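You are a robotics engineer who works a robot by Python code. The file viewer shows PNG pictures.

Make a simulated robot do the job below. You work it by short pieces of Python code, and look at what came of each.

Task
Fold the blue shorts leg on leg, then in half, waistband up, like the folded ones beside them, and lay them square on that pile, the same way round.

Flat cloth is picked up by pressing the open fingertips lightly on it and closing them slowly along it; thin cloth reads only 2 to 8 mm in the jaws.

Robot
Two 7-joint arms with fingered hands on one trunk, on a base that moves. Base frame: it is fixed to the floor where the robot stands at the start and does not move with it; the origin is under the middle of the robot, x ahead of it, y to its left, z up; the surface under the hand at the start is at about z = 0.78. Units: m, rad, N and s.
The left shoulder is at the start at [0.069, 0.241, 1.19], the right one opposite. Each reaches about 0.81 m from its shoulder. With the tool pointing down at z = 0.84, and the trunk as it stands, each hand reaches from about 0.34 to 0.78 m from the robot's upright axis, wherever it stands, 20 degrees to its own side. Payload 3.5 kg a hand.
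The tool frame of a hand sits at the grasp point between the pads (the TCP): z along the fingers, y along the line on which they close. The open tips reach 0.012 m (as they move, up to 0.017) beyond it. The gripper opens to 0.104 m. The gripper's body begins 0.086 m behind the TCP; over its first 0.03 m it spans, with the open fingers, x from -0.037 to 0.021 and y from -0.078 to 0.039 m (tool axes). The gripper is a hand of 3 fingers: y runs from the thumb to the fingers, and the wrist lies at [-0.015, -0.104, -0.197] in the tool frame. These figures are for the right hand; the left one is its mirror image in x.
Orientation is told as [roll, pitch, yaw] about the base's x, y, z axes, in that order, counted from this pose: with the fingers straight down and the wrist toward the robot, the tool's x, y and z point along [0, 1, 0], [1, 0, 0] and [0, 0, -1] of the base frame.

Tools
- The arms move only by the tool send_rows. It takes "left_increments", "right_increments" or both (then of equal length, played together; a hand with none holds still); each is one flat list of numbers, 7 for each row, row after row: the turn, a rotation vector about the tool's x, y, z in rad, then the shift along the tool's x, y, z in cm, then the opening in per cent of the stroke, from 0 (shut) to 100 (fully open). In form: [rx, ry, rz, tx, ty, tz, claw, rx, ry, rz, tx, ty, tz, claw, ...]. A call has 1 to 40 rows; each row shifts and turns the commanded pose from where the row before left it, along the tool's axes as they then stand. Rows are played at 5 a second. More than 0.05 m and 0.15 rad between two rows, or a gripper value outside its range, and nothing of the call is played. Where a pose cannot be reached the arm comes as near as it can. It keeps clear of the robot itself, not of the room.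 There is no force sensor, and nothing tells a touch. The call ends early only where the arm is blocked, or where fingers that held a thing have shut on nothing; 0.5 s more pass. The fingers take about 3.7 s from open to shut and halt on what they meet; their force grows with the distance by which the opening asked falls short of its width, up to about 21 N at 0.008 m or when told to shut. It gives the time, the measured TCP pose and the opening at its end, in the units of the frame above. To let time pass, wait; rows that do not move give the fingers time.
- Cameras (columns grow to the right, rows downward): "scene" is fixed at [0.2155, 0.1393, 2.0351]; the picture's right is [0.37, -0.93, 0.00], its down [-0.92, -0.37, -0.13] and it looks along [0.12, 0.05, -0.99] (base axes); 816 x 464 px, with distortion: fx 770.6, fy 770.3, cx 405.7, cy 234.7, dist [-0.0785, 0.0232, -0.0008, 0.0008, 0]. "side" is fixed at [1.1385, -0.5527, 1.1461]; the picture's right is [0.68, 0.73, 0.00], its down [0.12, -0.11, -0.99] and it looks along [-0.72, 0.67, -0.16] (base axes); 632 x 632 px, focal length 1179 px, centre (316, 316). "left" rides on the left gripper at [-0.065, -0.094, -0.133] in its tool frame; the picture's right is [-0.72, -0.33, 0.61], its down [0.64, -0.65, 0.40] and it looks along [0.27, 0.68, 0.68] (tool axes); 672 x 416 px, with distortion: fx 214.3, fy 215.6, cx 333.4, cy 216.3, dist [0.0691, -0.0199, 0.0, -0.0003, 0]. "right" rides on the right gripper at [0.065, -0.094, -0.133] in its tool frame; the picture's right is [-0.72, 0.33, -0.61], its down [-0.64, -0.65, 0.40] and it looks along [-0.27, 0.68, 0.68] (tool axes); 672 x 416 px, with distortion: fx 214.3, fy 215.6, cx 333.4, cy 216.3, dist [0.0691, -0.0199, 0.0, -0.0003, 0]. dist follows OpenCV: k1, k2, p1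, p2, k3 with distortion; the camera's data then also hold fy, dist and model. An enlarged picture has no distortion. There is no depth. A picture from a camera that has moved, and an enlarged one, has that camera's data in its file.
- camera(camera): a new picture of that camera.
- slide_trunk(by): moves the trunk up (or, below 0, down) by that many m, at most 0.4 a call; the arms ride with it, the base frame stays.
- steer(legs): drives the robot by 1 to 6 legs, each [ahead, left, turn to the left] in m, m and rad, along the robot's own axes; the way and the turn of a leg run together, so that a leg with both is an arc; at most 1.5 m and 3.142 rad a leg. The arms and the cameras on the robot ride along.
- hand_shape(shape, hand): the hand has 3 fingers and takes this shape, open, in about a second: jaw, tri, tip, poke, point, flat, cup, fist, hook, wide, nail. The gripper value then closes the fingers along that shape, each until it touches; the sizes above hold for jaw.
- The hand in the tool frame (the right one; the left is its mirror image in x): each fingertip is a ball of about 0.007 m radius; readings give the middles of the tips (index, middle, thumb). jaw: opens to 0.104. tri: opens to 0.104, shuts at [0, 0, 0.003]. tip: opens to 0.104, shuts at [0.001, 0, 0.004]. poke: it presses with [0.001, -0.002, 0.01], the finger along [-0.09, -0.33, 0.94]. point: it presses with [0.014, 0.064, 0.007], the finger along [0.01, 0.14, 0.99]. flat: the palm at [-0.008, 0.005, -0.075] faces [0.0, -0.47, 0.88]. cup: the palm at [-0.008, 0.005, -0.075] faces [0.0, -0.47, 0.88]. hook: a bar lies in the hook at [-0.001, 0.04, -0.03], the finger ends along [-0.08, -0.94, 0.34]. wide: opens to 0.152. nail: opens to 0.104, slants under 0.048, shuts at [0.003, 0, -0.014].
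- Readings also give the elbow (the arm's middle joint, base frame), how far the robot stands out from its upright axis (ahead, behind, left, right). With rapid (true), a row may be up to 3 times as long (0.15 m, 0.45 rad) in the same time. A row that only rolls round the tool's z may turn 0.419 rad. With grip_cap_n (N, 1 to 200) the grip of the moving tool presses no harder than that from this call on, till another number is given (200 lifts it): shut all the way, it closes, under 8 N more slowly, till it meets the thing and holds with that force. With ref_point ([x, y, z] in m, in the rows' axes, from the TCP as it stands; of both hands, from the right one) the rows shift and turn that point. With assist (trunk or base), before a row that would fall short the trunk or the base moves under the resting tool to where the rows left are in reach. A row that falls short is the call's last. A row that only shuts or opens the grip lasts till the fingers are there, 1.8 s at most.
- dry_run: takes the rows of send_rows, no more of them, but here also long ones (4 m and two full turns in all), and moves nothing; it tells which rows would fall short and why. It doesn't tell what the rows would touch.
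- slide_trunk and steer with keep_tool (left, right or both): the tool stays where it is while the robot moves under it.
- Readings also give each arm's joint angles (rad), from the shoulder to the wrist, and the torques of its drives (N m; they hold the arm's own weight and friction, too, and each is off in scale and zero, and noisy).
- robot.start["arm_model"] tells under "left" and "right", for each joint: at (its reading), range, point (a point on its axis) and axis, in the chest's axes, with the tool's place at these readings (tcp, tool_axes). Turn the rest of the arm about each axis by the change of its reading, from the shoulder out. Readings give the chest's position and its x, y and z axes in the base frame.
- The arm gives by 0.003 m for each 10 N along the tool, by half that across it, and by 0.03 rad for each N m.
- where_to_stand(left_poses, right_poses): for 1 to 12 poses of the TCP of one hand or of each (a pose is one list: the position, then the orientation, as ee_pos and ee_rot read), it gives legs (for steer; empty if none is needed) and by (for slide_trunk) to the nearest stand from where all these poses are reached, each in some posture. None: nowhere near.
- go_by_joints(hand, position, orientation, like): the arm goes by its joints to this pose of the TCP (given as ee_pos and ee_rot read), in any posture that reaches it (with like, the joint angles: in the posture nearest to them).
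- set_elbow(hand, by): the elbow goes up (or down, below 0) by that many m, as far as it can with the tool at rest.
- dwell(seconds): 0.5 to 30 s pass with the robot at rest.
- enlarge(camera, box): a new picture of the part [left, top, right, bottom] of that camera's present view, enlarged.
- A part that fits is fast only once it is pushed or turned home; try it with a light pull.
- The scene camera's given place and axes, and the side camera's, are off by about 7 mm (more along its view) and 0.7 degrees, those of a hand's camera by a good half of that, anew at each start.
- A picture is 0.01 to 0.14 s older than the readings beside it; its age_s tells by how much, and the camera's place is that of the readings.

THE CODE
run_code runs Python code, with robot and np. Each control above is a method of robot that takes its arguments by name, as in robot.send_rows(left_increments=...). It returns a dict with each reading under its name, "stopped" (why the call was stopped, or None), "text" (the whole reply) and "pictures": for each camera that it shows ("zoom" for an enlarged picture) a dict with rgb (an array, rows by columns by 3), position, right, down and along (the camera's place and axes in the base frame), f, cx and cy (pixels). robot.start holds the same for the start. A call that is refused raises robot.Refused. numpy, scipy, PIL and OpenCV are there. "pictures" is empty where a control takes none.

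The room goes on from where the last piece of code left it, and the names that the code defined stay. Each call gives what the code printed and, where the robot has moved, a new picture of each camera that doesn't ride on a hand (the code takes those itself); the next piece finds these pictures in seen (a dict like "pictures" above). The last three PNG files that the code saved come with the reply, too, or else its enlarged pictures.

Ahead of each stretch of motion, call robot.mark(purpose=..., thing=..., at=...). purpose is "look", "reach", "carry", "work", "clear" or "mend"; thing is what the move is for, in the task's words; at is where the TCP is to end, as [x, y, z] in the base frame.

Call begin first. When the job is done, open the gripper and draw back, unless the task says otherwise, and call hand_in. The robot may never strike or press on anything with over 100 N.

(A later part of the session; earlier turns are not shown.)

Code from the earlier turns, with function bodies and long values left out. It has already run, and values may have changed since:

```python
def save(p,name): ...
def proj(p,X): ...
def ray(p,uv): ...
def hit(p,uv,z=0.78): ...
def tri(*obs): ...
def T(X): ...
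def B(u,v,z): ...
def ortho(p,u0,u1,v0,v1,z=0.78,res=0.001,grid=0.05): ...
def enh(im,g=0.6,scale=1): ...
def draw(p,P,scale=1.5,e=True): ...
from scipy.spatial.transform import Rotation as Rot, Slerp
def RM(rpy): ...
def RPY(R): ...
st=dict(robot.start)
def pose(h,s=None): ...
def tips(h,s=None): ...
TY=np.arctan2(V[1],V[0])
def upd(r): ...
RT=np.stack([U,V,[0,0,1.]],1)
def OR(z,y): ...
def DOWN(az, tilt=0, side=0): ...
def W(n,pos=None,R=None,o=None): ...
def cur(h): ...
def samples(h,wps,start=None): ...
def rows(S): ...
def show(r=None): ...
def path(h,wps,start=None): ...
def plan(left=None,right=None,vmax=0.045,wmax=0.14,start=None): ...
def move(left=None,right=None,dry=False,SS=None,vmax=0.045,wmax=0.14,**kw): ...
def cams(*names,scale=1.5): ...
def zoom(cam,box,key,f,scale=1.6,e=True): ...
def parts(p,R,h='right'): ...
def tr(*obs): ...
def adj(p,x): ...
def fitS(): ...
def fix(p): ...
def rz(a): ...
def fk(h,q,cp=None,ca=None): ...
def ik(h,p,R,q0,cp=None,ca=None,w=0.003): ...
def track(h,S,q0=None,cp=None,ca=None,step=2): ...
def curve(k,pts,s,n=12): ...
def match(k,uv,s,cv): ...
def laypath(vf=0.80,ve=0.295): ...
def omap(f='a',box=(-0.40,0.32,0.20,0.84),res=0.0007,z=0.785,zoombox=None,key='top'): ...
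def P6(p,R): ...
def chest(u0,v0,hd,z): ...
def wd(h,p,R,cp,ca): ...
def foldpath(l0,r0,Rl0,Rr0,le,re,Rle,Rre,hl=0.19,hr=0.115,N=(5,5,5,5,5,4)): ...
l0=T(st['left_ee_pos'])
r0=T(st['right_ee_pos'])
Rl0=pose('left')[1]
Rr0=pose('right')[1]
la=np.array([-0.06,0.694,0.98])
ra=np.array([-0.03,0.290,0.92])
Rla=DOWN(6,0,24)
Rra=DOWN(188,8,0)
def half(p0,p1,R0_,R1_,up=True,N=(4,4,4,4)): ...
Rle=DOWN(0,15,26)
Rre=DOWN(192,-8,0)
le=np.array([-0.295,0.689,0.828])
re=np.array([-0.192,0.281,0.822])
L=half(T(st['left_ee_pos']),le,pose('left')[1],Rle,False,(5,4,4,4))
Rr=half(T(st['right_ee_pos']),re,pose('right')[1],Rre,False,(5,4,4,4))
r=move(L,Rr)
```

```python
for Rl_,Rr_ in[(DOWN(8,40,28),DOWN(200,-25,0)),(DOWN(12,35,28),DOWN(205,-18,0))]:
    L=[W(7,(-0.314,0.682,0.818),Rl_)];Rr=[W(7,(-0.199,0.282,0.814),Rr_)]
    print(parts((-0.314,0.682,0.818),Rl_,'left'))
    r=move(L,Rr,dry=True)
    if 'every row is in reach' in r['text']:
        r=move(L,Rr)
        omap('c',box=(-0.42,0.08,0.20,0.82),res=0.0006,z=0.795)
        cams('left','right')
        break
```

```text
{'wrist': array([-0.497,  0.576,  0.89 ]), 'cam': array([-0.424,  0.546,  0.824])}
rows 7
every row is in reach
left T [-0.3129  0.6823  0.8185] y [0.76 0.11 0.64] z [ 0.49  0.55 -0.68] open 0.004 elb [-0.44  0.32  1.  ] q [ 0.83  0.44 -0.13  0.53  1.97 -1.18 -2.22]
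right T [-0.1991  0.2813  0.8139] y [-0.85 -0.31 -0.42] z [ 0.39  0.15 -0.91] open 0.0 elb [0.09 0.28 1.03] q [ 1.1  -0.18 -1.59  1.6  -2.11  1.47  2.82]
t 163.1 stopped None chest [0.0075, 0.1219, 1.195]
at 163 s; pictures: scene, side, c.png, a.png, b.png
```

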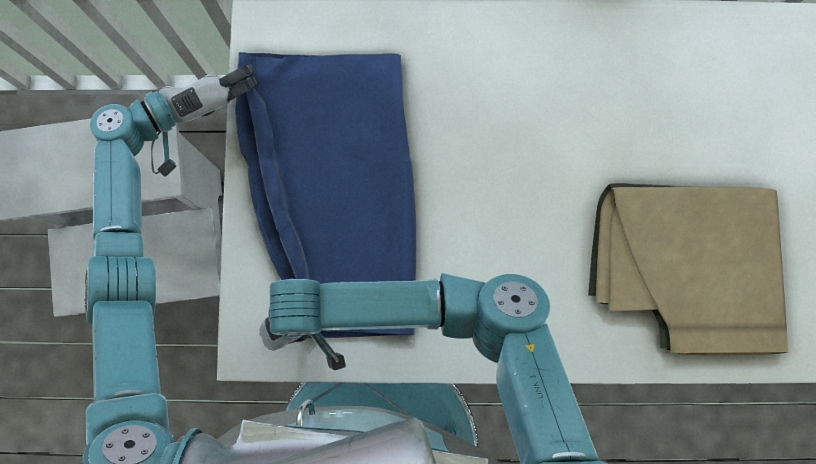

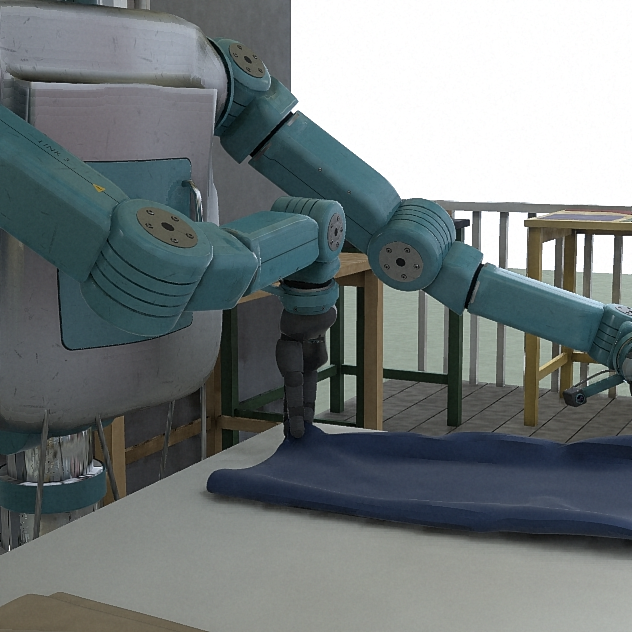

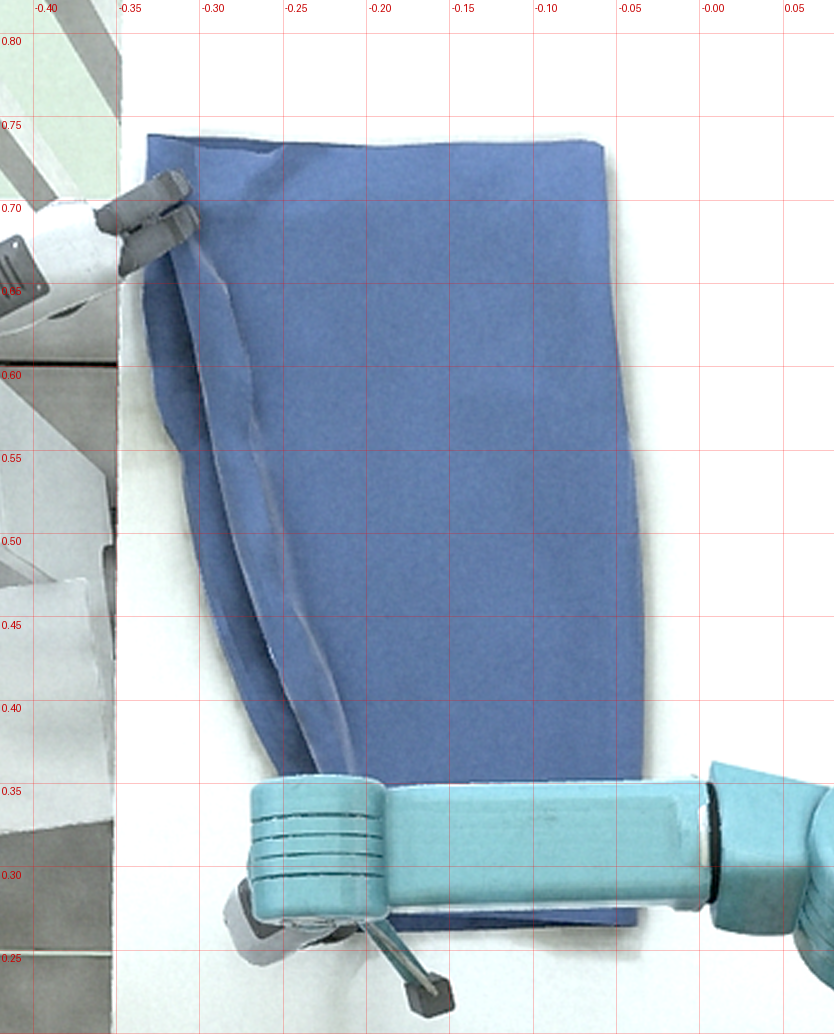

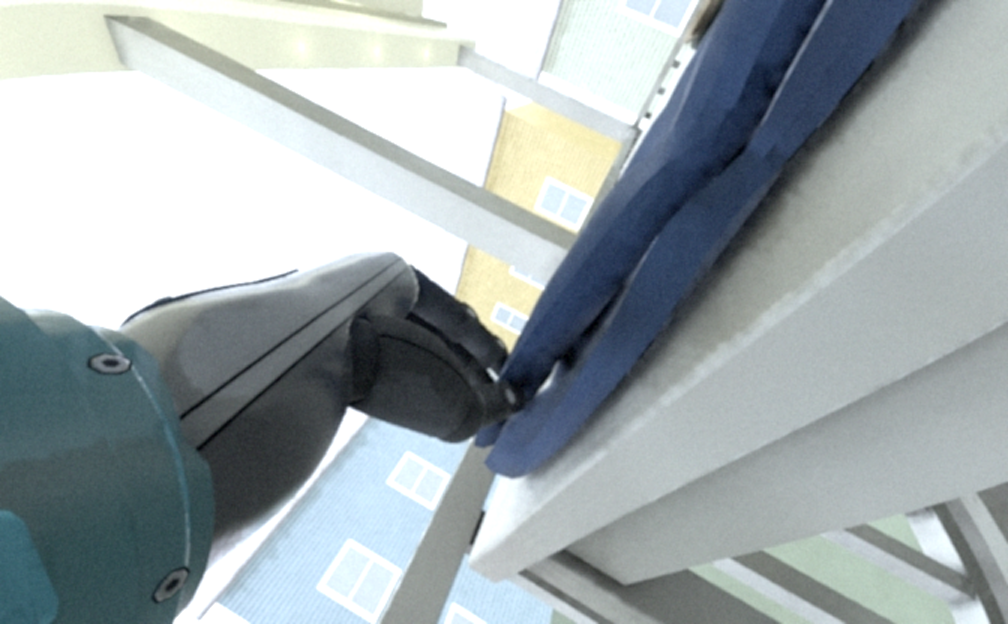

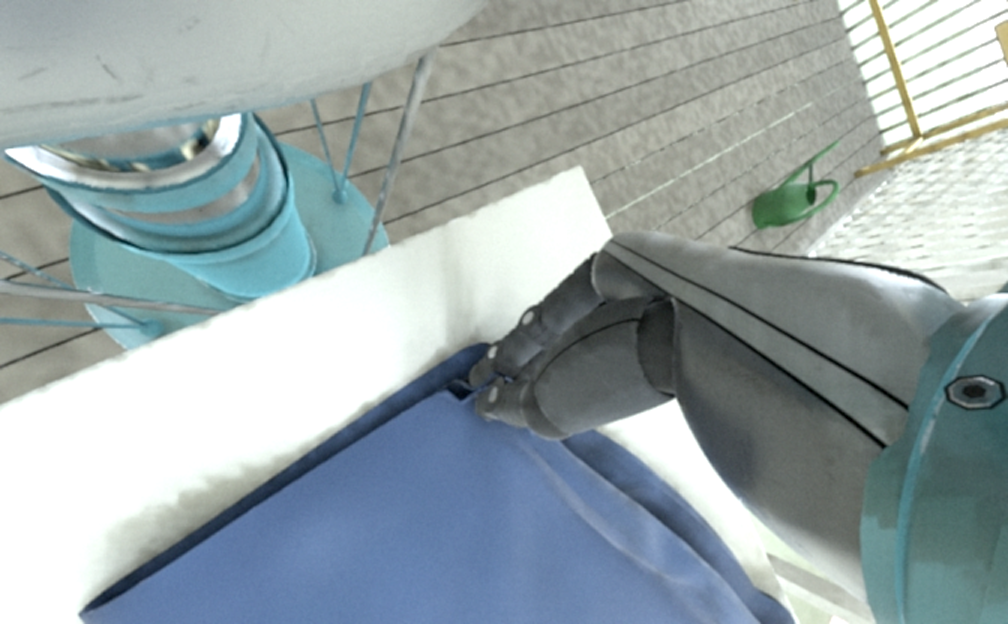

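```python
L=[W(4,(-0.316,0.681,0.819),None,20),W(4,(-0.342,0.668,0.838),None,30),W(9,(-0.365,0.56,0.885),DOWN(5,30,15),55)]
Rr=[W(4,(-0.201,0.281,0.815),None,20),W(4,(-0.218,0.272,0.85),DOWN(200,-18,0),30),W(4,(-0.16,0.31,0.90),DOWN(195,0,-3),45),W(9,(0.02,0.49,0.89),DOWN(182,28,-15),55)]
print((RT.T@DOWN(182,28,-15)).round(2),(RT.T@DOWN(5,30,15)).round(2))
r=move(L,Rr,dry=True)
if 'every row is in reach' in r['text']:
    robot.mark(purpose='clear',thing='blue shorts',at=B(-0.365,0.56,0.885).tolist())
    r=move(L,Rr)
    omap('c',box=(-0.42,0.08,0.20,0.82),res=0.0006,z=0.795)
    cams('left','right')
```

```text
[[-0.09 -0.88 -0.46]
 [-0.97 -0.03  0.24]
 [-0.23  0.47 -0.85]] [[-0.21  0.86  0.46]
 [ 0.95  0.08  0.3 ]
 [ 0.22  0.5  -0.84]]
rows 21
every row is in reach
left T [-0.3663  0.5607  0.8846] y [0.86 0.07 0.5 ] z [ 0.46  0.3  -0.84] open 0.0564 elb [-0.55  0.23  1.01] q [ 0.42  0.86 -0.14  1.36  2.01 -1.21 -1.62]
right T [0.0189 0.4911 0.8904] y [-0.89 -0.04  0.46] z [-0.46  0.24 -0.86] open 0.0559 elb [0.3  0.2  1.01] q [ 0.88  0.57 -0.84  1.47 -1.24  1.04  1.69]
t 168.8 stopped None chest [0.0076, 0.1221, 1.1947]
at 169 s; pictures: scene, side, c.png, a.png, b.png
```

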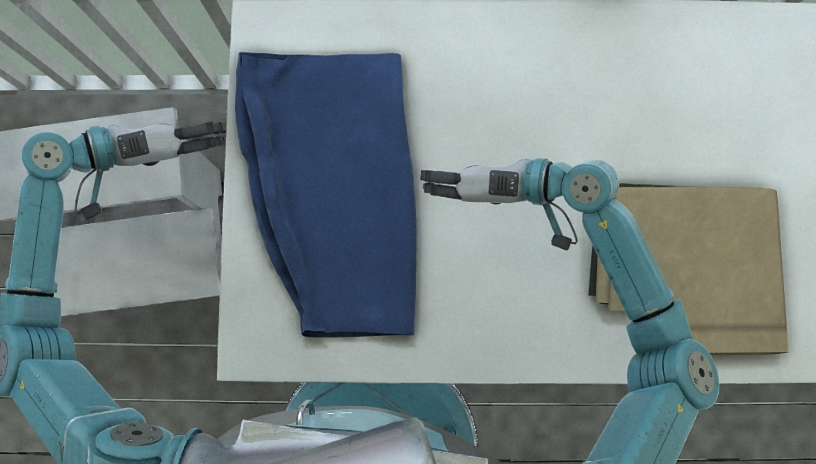

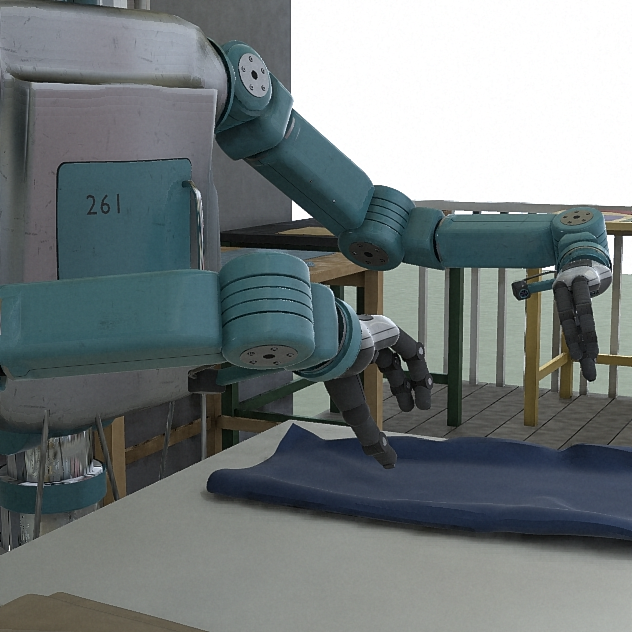

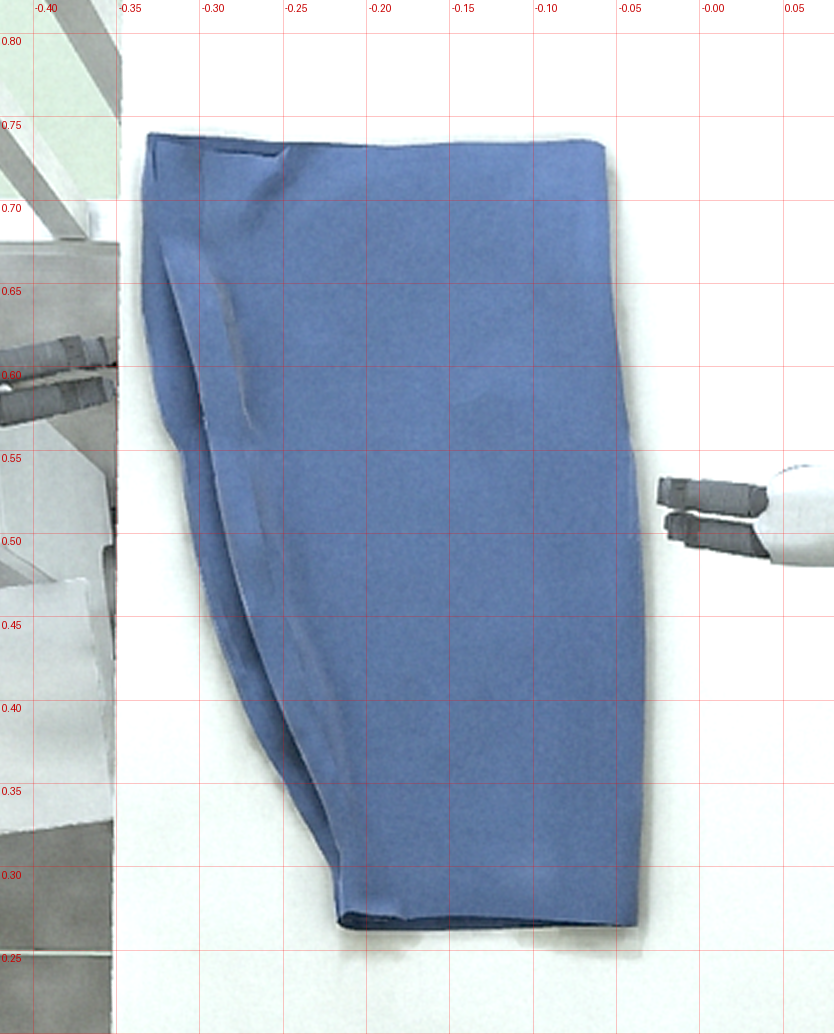

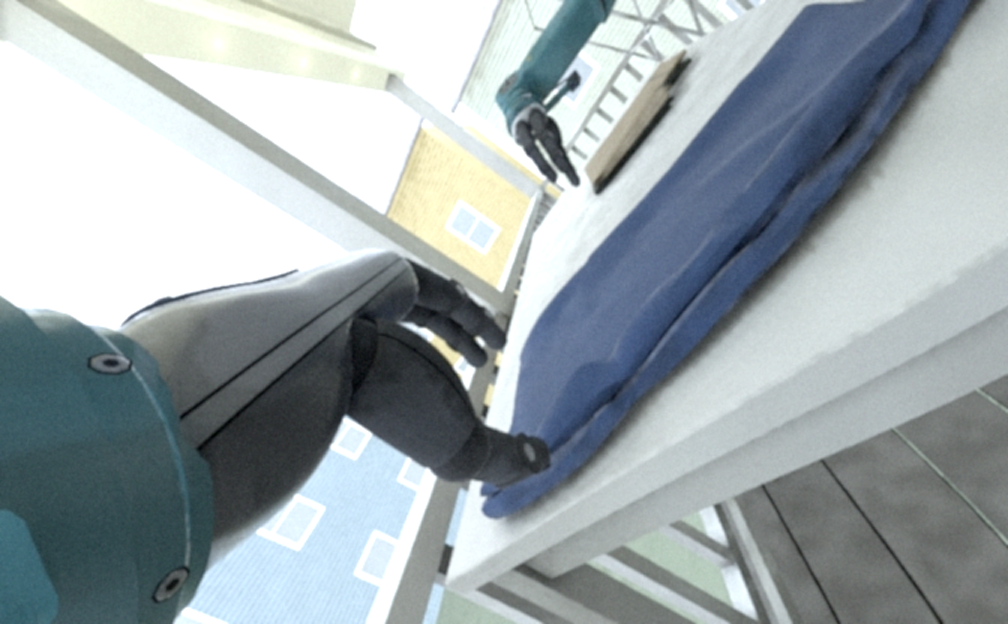

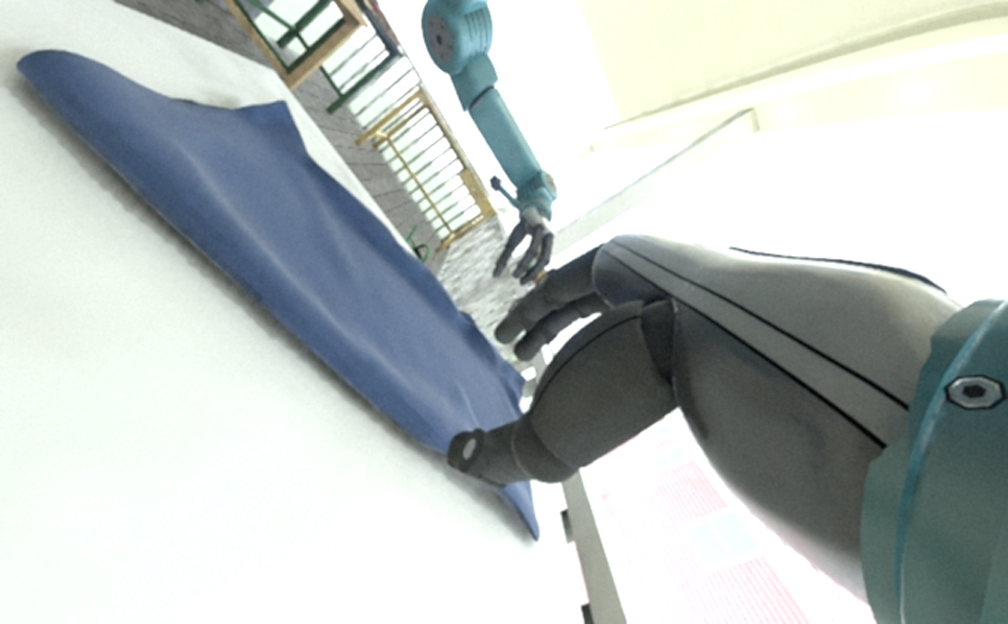

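```python
zoom('left',[340,110,560,330],'l2','a',2)
zoom('scene',[220,80,330,270],'c2','b',2)
zoom('side',[380,410,632,560],'s2','c',1.8)
```

```text
at 169 s; pictures: a.png, b.png, c.png
```

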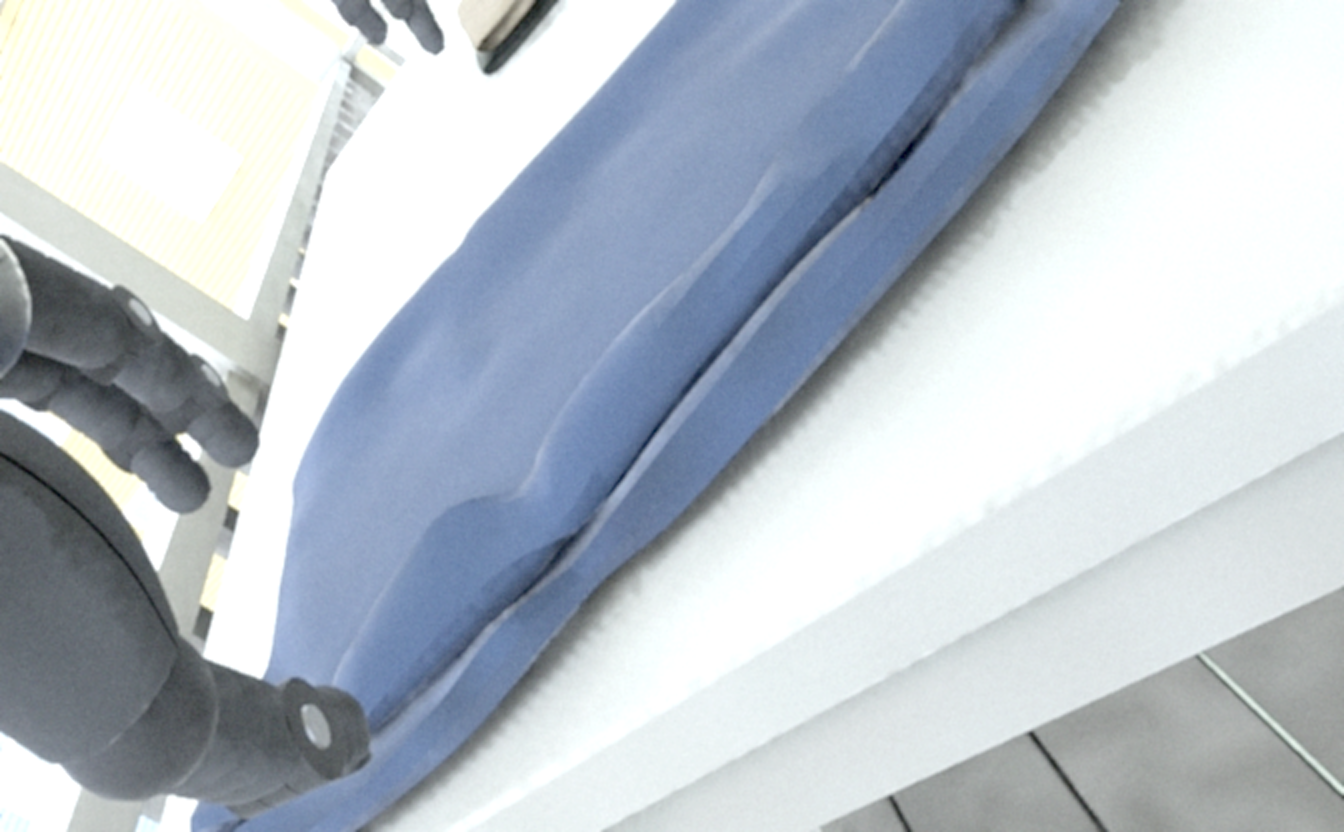

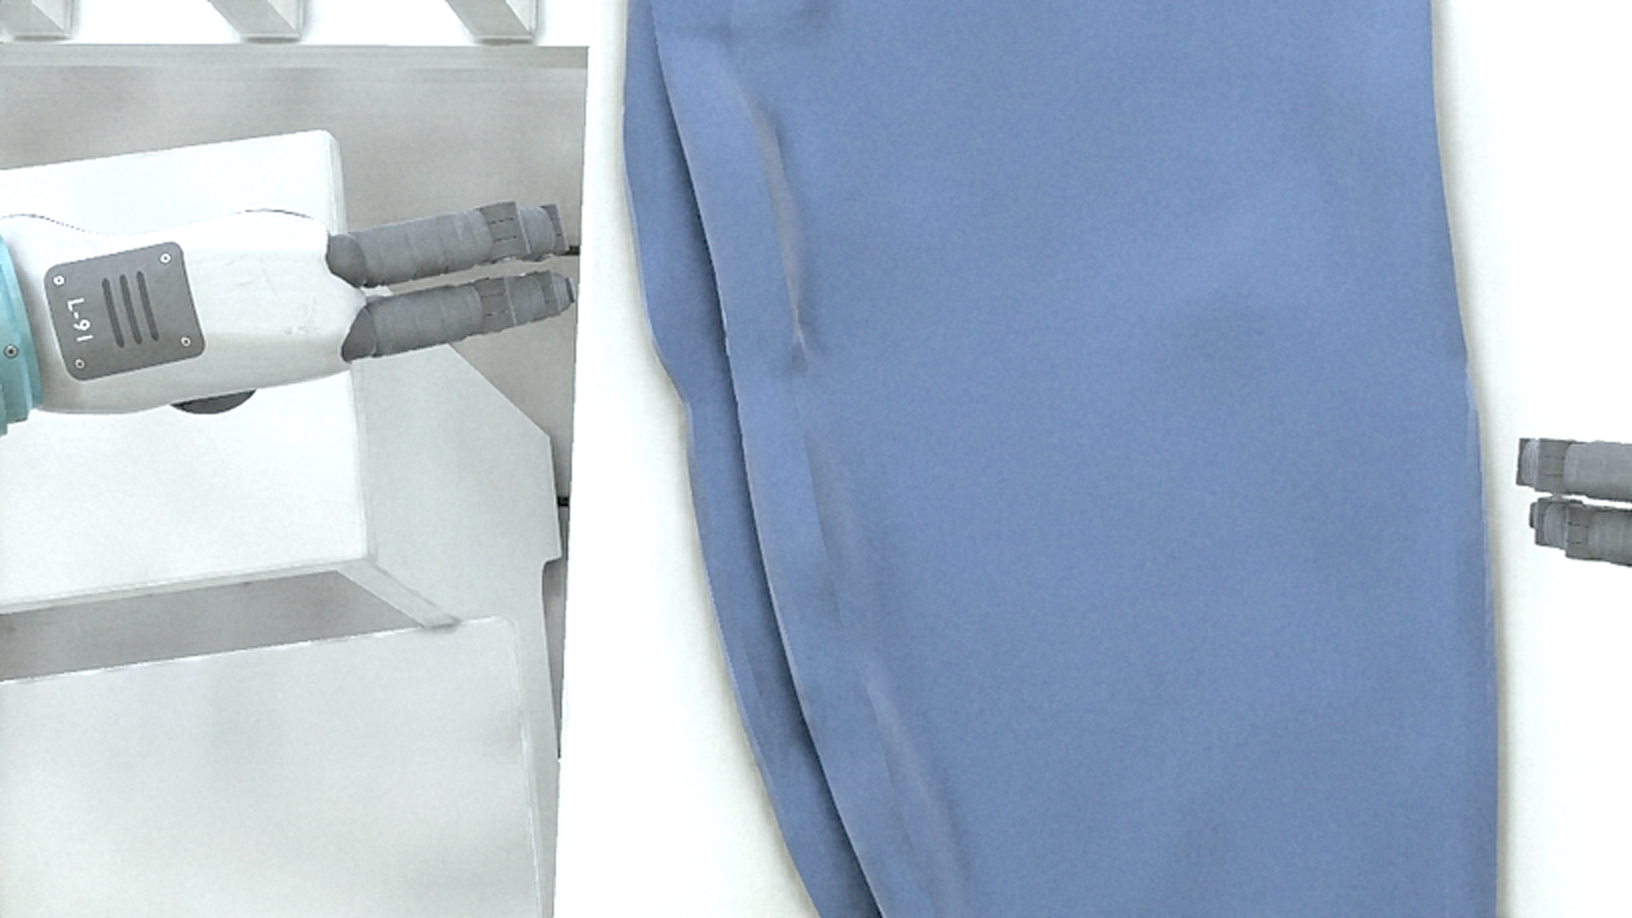

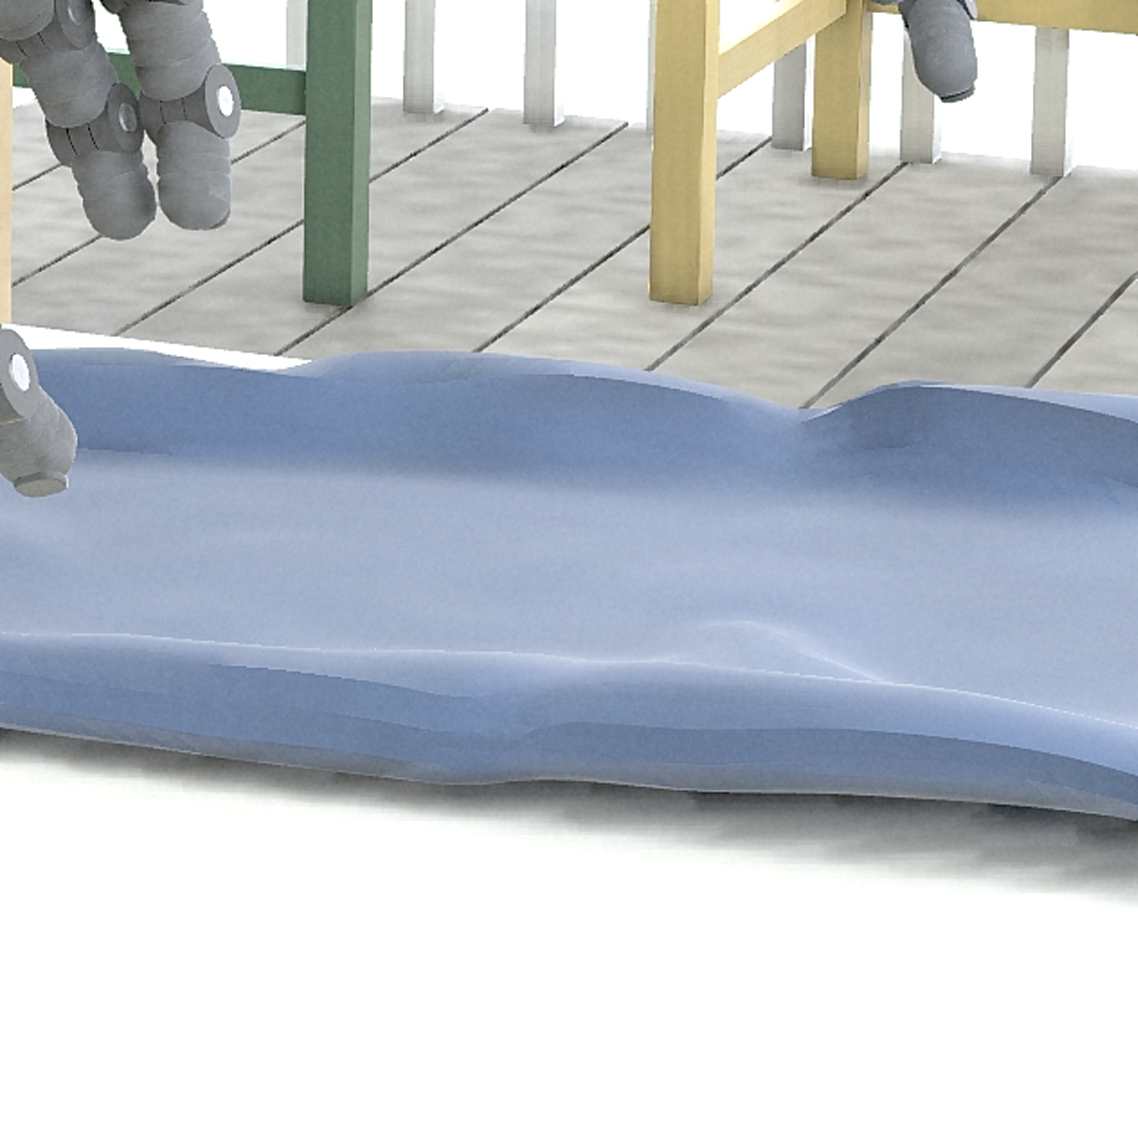

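```python
vp=0.512
robot.mark(purpose='reach',thing='blue shorts at the mid-line',at=B(-0.287,vp,0.797).tolist())
L=[W(7,(-0.295,vp+0.005,0.865),DOWN(3,10,3),57),W(4,(-0.286,vp,0.828),DOWN(2,6,0),57)]
Rr=[W(7,(-0.04,vp-0.002,0.86),DOWN(180,10,-4),45),W(4,(-0.049,vp,0.828),DOWN(180,7,0),45)]
r=move(L,Rr,dry=True)
if 'every row is in reach' in r['text']:
    r=move(L,Rr)
    print(T(tips('left')).round(4),T(tips('right')).round(4))
    zoom('left',[260,150,480,370],'l2','a',1.6)
    zoom('right',[190,150,410,370],'r2','b',1.6)
    omap('c',box=(-0.42,0.08,0.40,0.62),res=0.0004,z=0.795)
```

```text
rows 11
every row is in reach
left T [-0.2862  0.5115  0.8277] y [0.99 0.03 0.1 ] z [ 0.1   0.   -0.99] open 0.0571 elb [-0.53  0.27  1.01] q [ 0.64  0.8  -0.55  1.55  1.57 -1.26 -1.1 ]
right T [-0.0495  0.5117  0.8284] y [-0.99  0.    0.13] z [-0.13 -0.   -0.99] open 0.0479 elb [0.21 0.28 1.04] q [ 1.13  0.22 -1.14  1.08 -1.49  1.14  1.98]
t 171.3 stopped None chest [0.0077, 0.1222, 1.1946]
[[-0.2498  0.5062  0.8279]
 [-0.2505  0.5234  0.8269]
 [-0.3231  0.5115  0.8216]] [[-0.081   0.5059  0.8282]
 [-0.0804  0.5228  0.8278]
 [-0.0184  0.5115  0.8214]]
at 171 s; pictures: scene, side, a.png, b.png, c.png
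```

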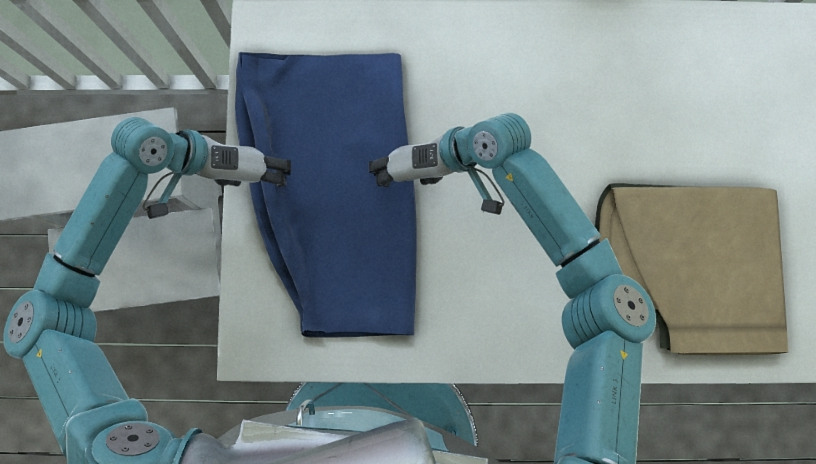

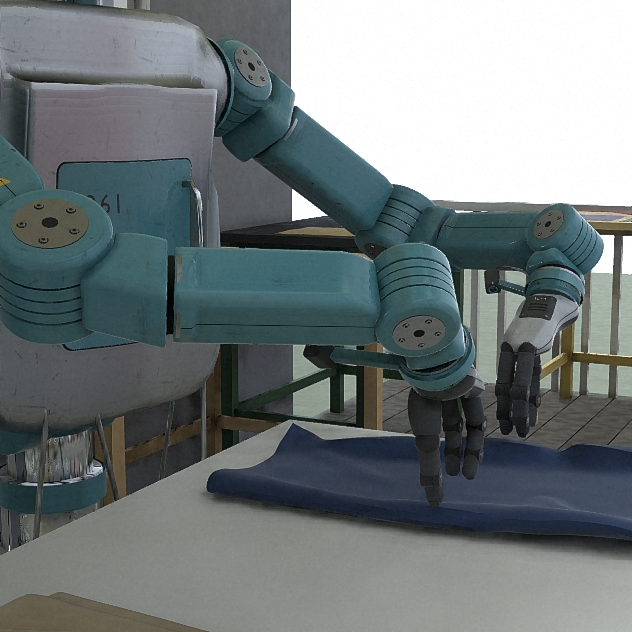

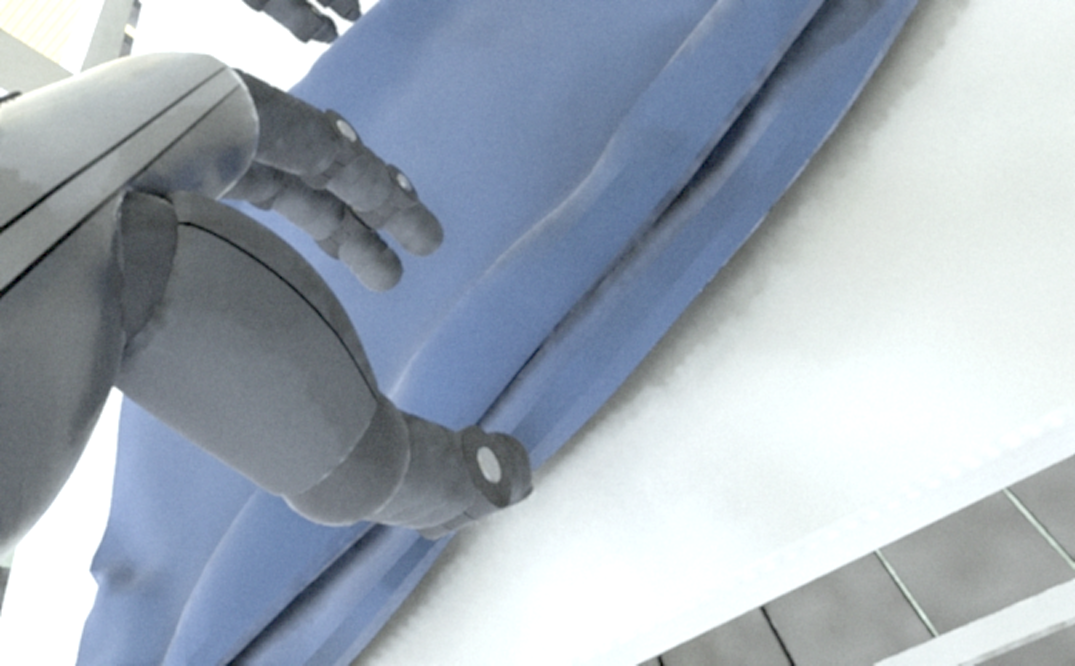

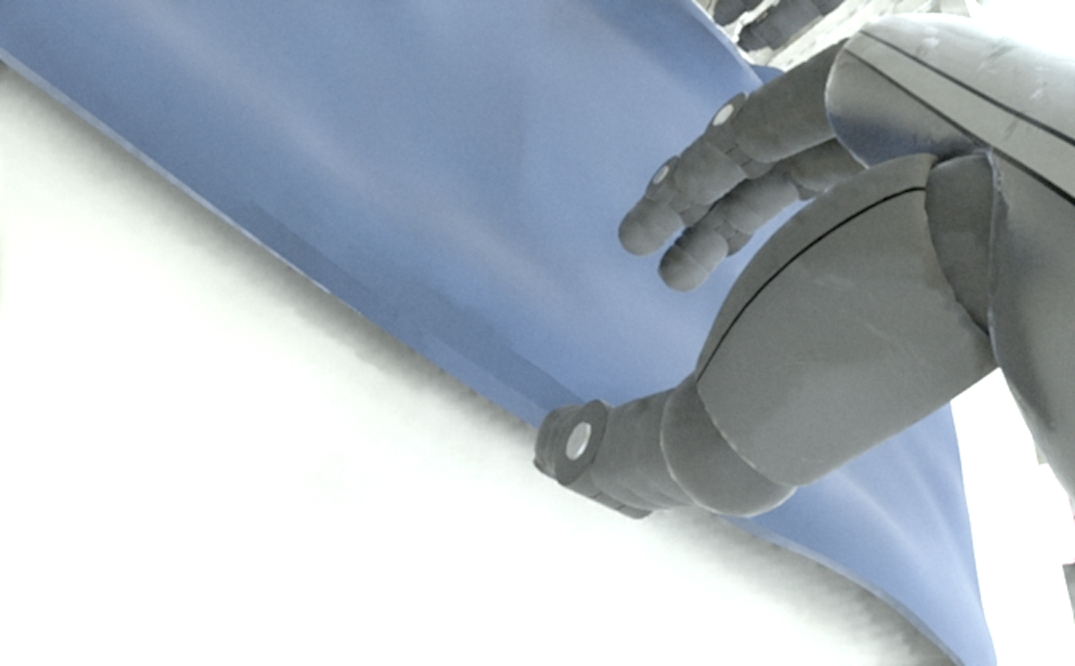

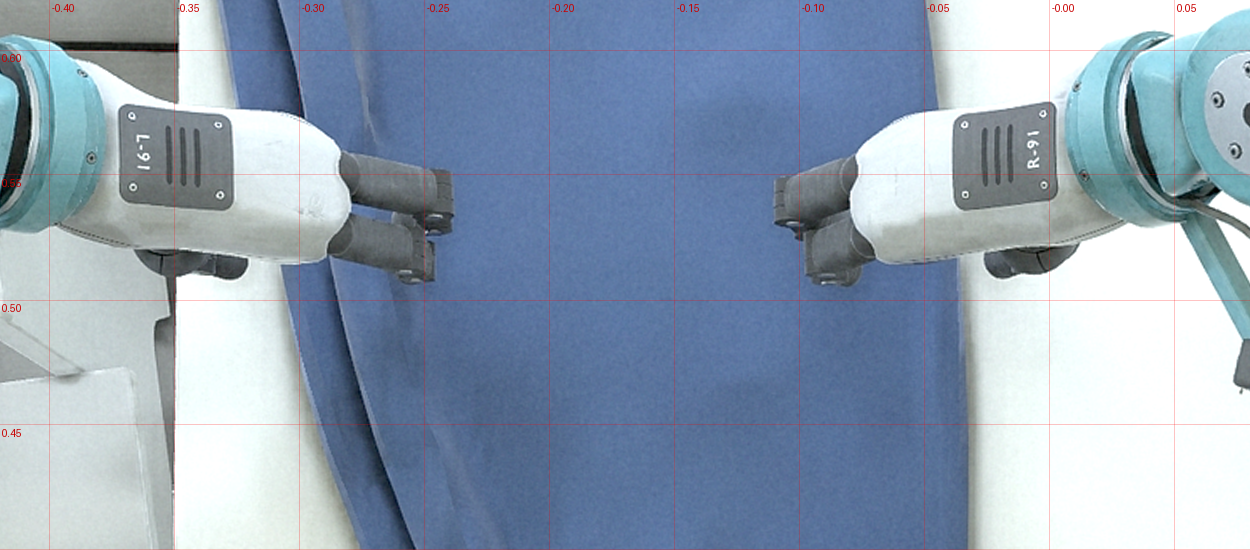

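```python
L=[W(3,(-0.280,vp,0.818),None,68),W(4,(-0.280,vp,0.7950),DOWN(2,5.5,0),68)]
Rr=[W(7,(-0.049,vp,0.7950),None,45)]
r=move(L,Rr)
print(T(tips('left')).round(4),T(tips('right')).round(4))
zoom('left',[260,150,480,370],'l2','a',1.6)
zoom('right',[190,150,410,370],'r2','b',1.6)
zoom('side',[390,410,570,560],'s2','c',1.5)
```

```text
left T [-0.279   0.5114  0.796 ] y [0.99 0.03 0.1 ] z [ 0.1   0.   -0.99] open 0.0698 elb [-0.52  0.27  1.  ] q [ 0.62  0.75 -0.57  1.48  1.54 -1.23 -1.16]
right T [-0.0487  0.5122  0.7967] y [-0.99  0.    0.13] z [-0.13 -0.   -0.99] open 0.0479 elb [0.2  0.28 1.03] q [ 1.1   0.18 -1.14  0.97 -1.49  1.12  1.89]
t 173.0 stopped None chest [0.0074, 0.122, 1.1948]
[[-0.2367  0.5068  0.7962]
 [-0.2367  0.5235  0.7955]
 [-0.3214  0.5097  0.7887]] [[-0.0801  0.5064  0.7964]
 [-0.0796  0.5233  0.7962]
 [-0.0175  0.512   0.7897]]
at 173 s; pictures: scene, side, a.png, b.png, c.png
```

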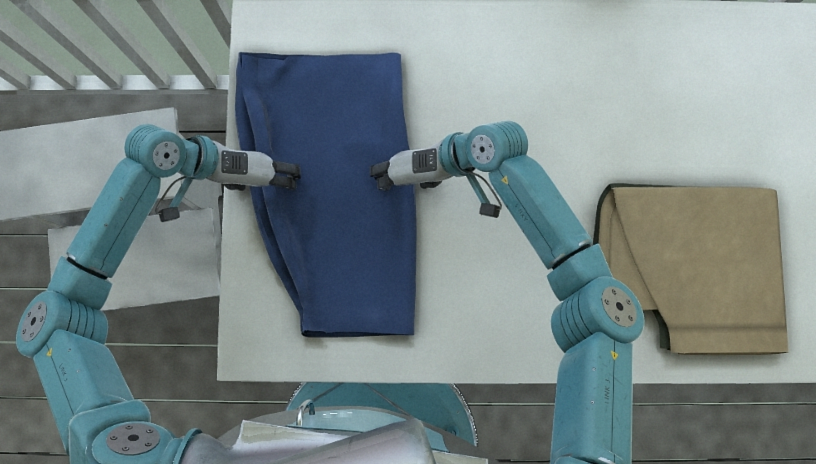

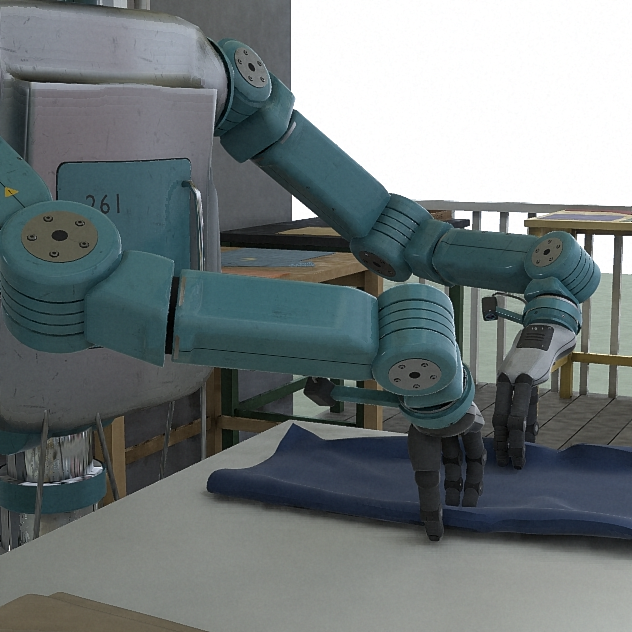

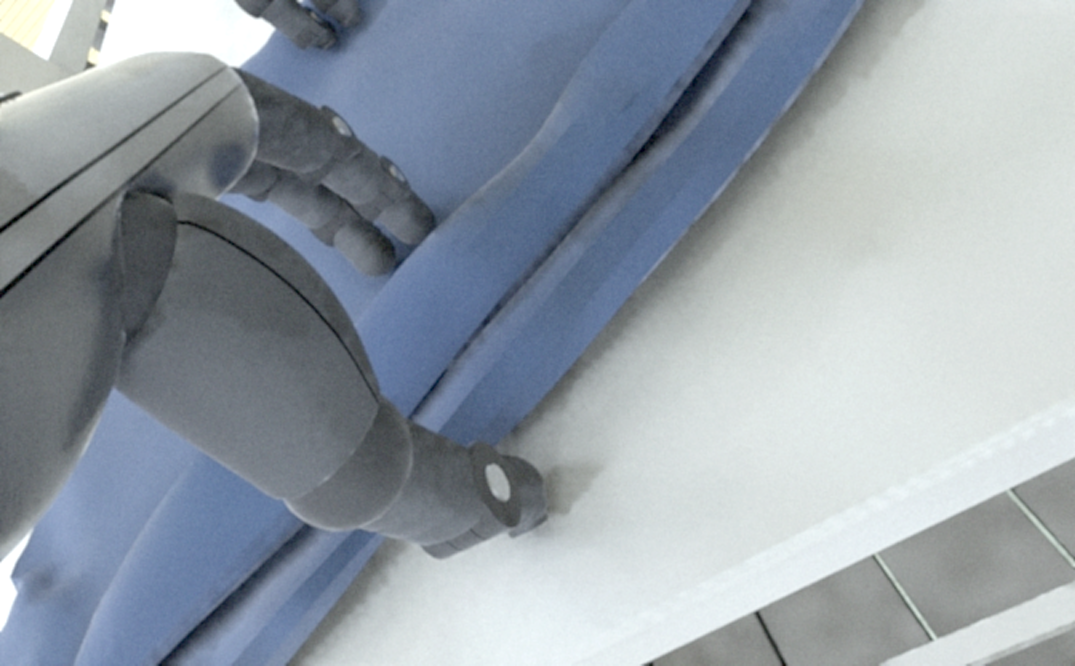

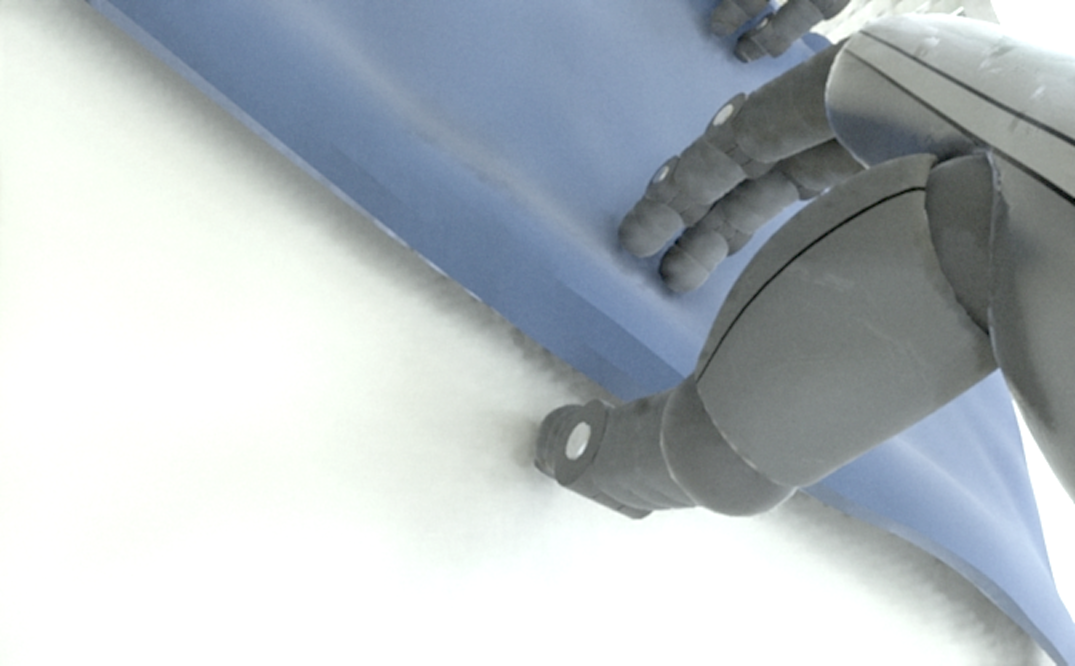

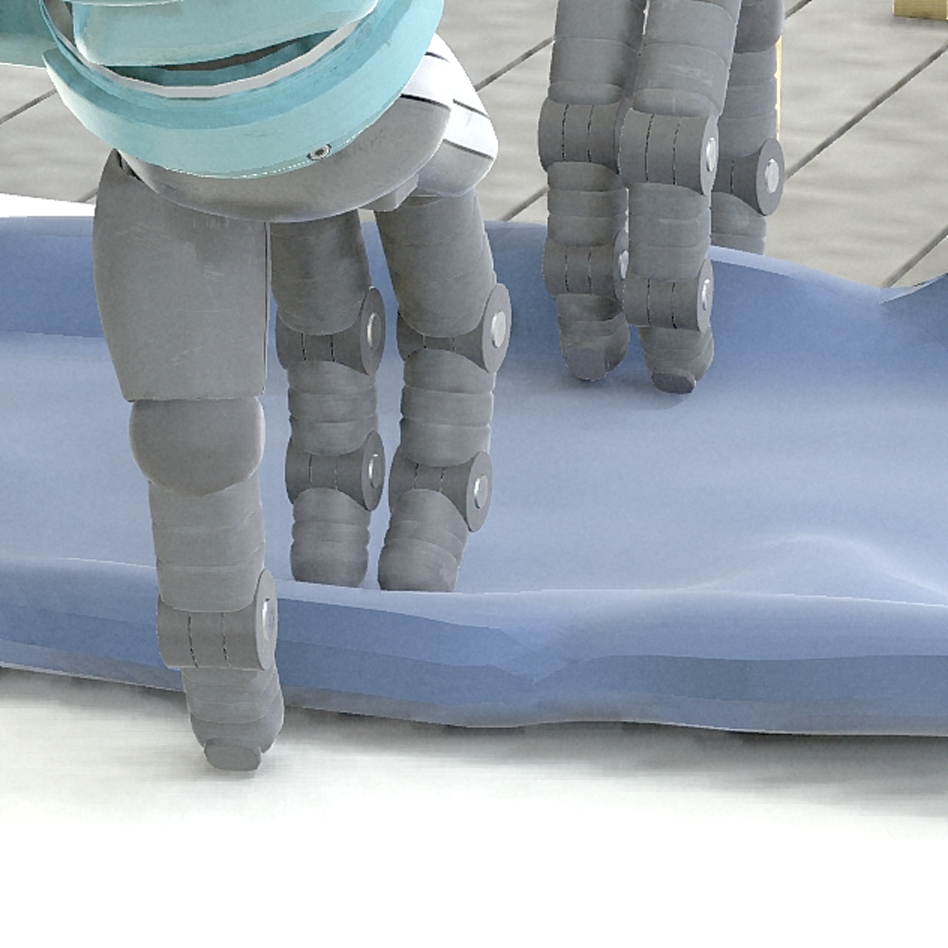

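```python
L=[W(7,(-0.275,vp,0.7957),DOWN(2,10,0),32),W(7,(-0.270,vp,0.7945),DOWN(2,18,0),0),W(4)]
Rr=[W(6),W(5,(-0.054,vp,0.7958),DOWN(180,11,0),22),W(5,(-0.060,vp,0.7948),DOWN(180,18,0),0),W(2)]
r=move(L,Rr)
print(T(tips('left')).round(4),T(tips('right')).round(4))
zoom('left',[260,150,480,370],'l2','a',1.6)
zoom('right',[190,150,410,370],'r2','b',1.6)
zoom('side',[390,410,570,560],'s2','c',1.5)
```

```text
left T [-0.2703  0.5121  0.7962] y [0.95 0.03 0.31] z [ 0.31  0.01 -0.95] open 0.0099 elb [-0.51  0.26  0.99] q [ 0.56  0.73 -0.49  1.38  1.75 -1.2  -1.38]
right T [-0.0599  0.5127  0.795 ] y [-0.95  0.    0.31] z [-0.31  0.01 -0.95] open 0.0073 elb [0.19 0.27 1.01] q [ 1.03  0.16 -1.03  0.87 -1.35  1.13  1.68]
t 177.1 stopped None chest [0.0072, 0.1217, 1.1949]
[[-0.2583  0.5073  0.7963]
 [-0.2576  0.5233  0.7969]
 [-0.2735  0.5096  0.7957]] [[-0.0704  0.5075  0.7955]
 [-0.0691  0.5239  0.7949]
 [-0.0562  0.5117  0.7921]]
at 177 s; pictures: scene, side, a.png, b.png, c.png
```

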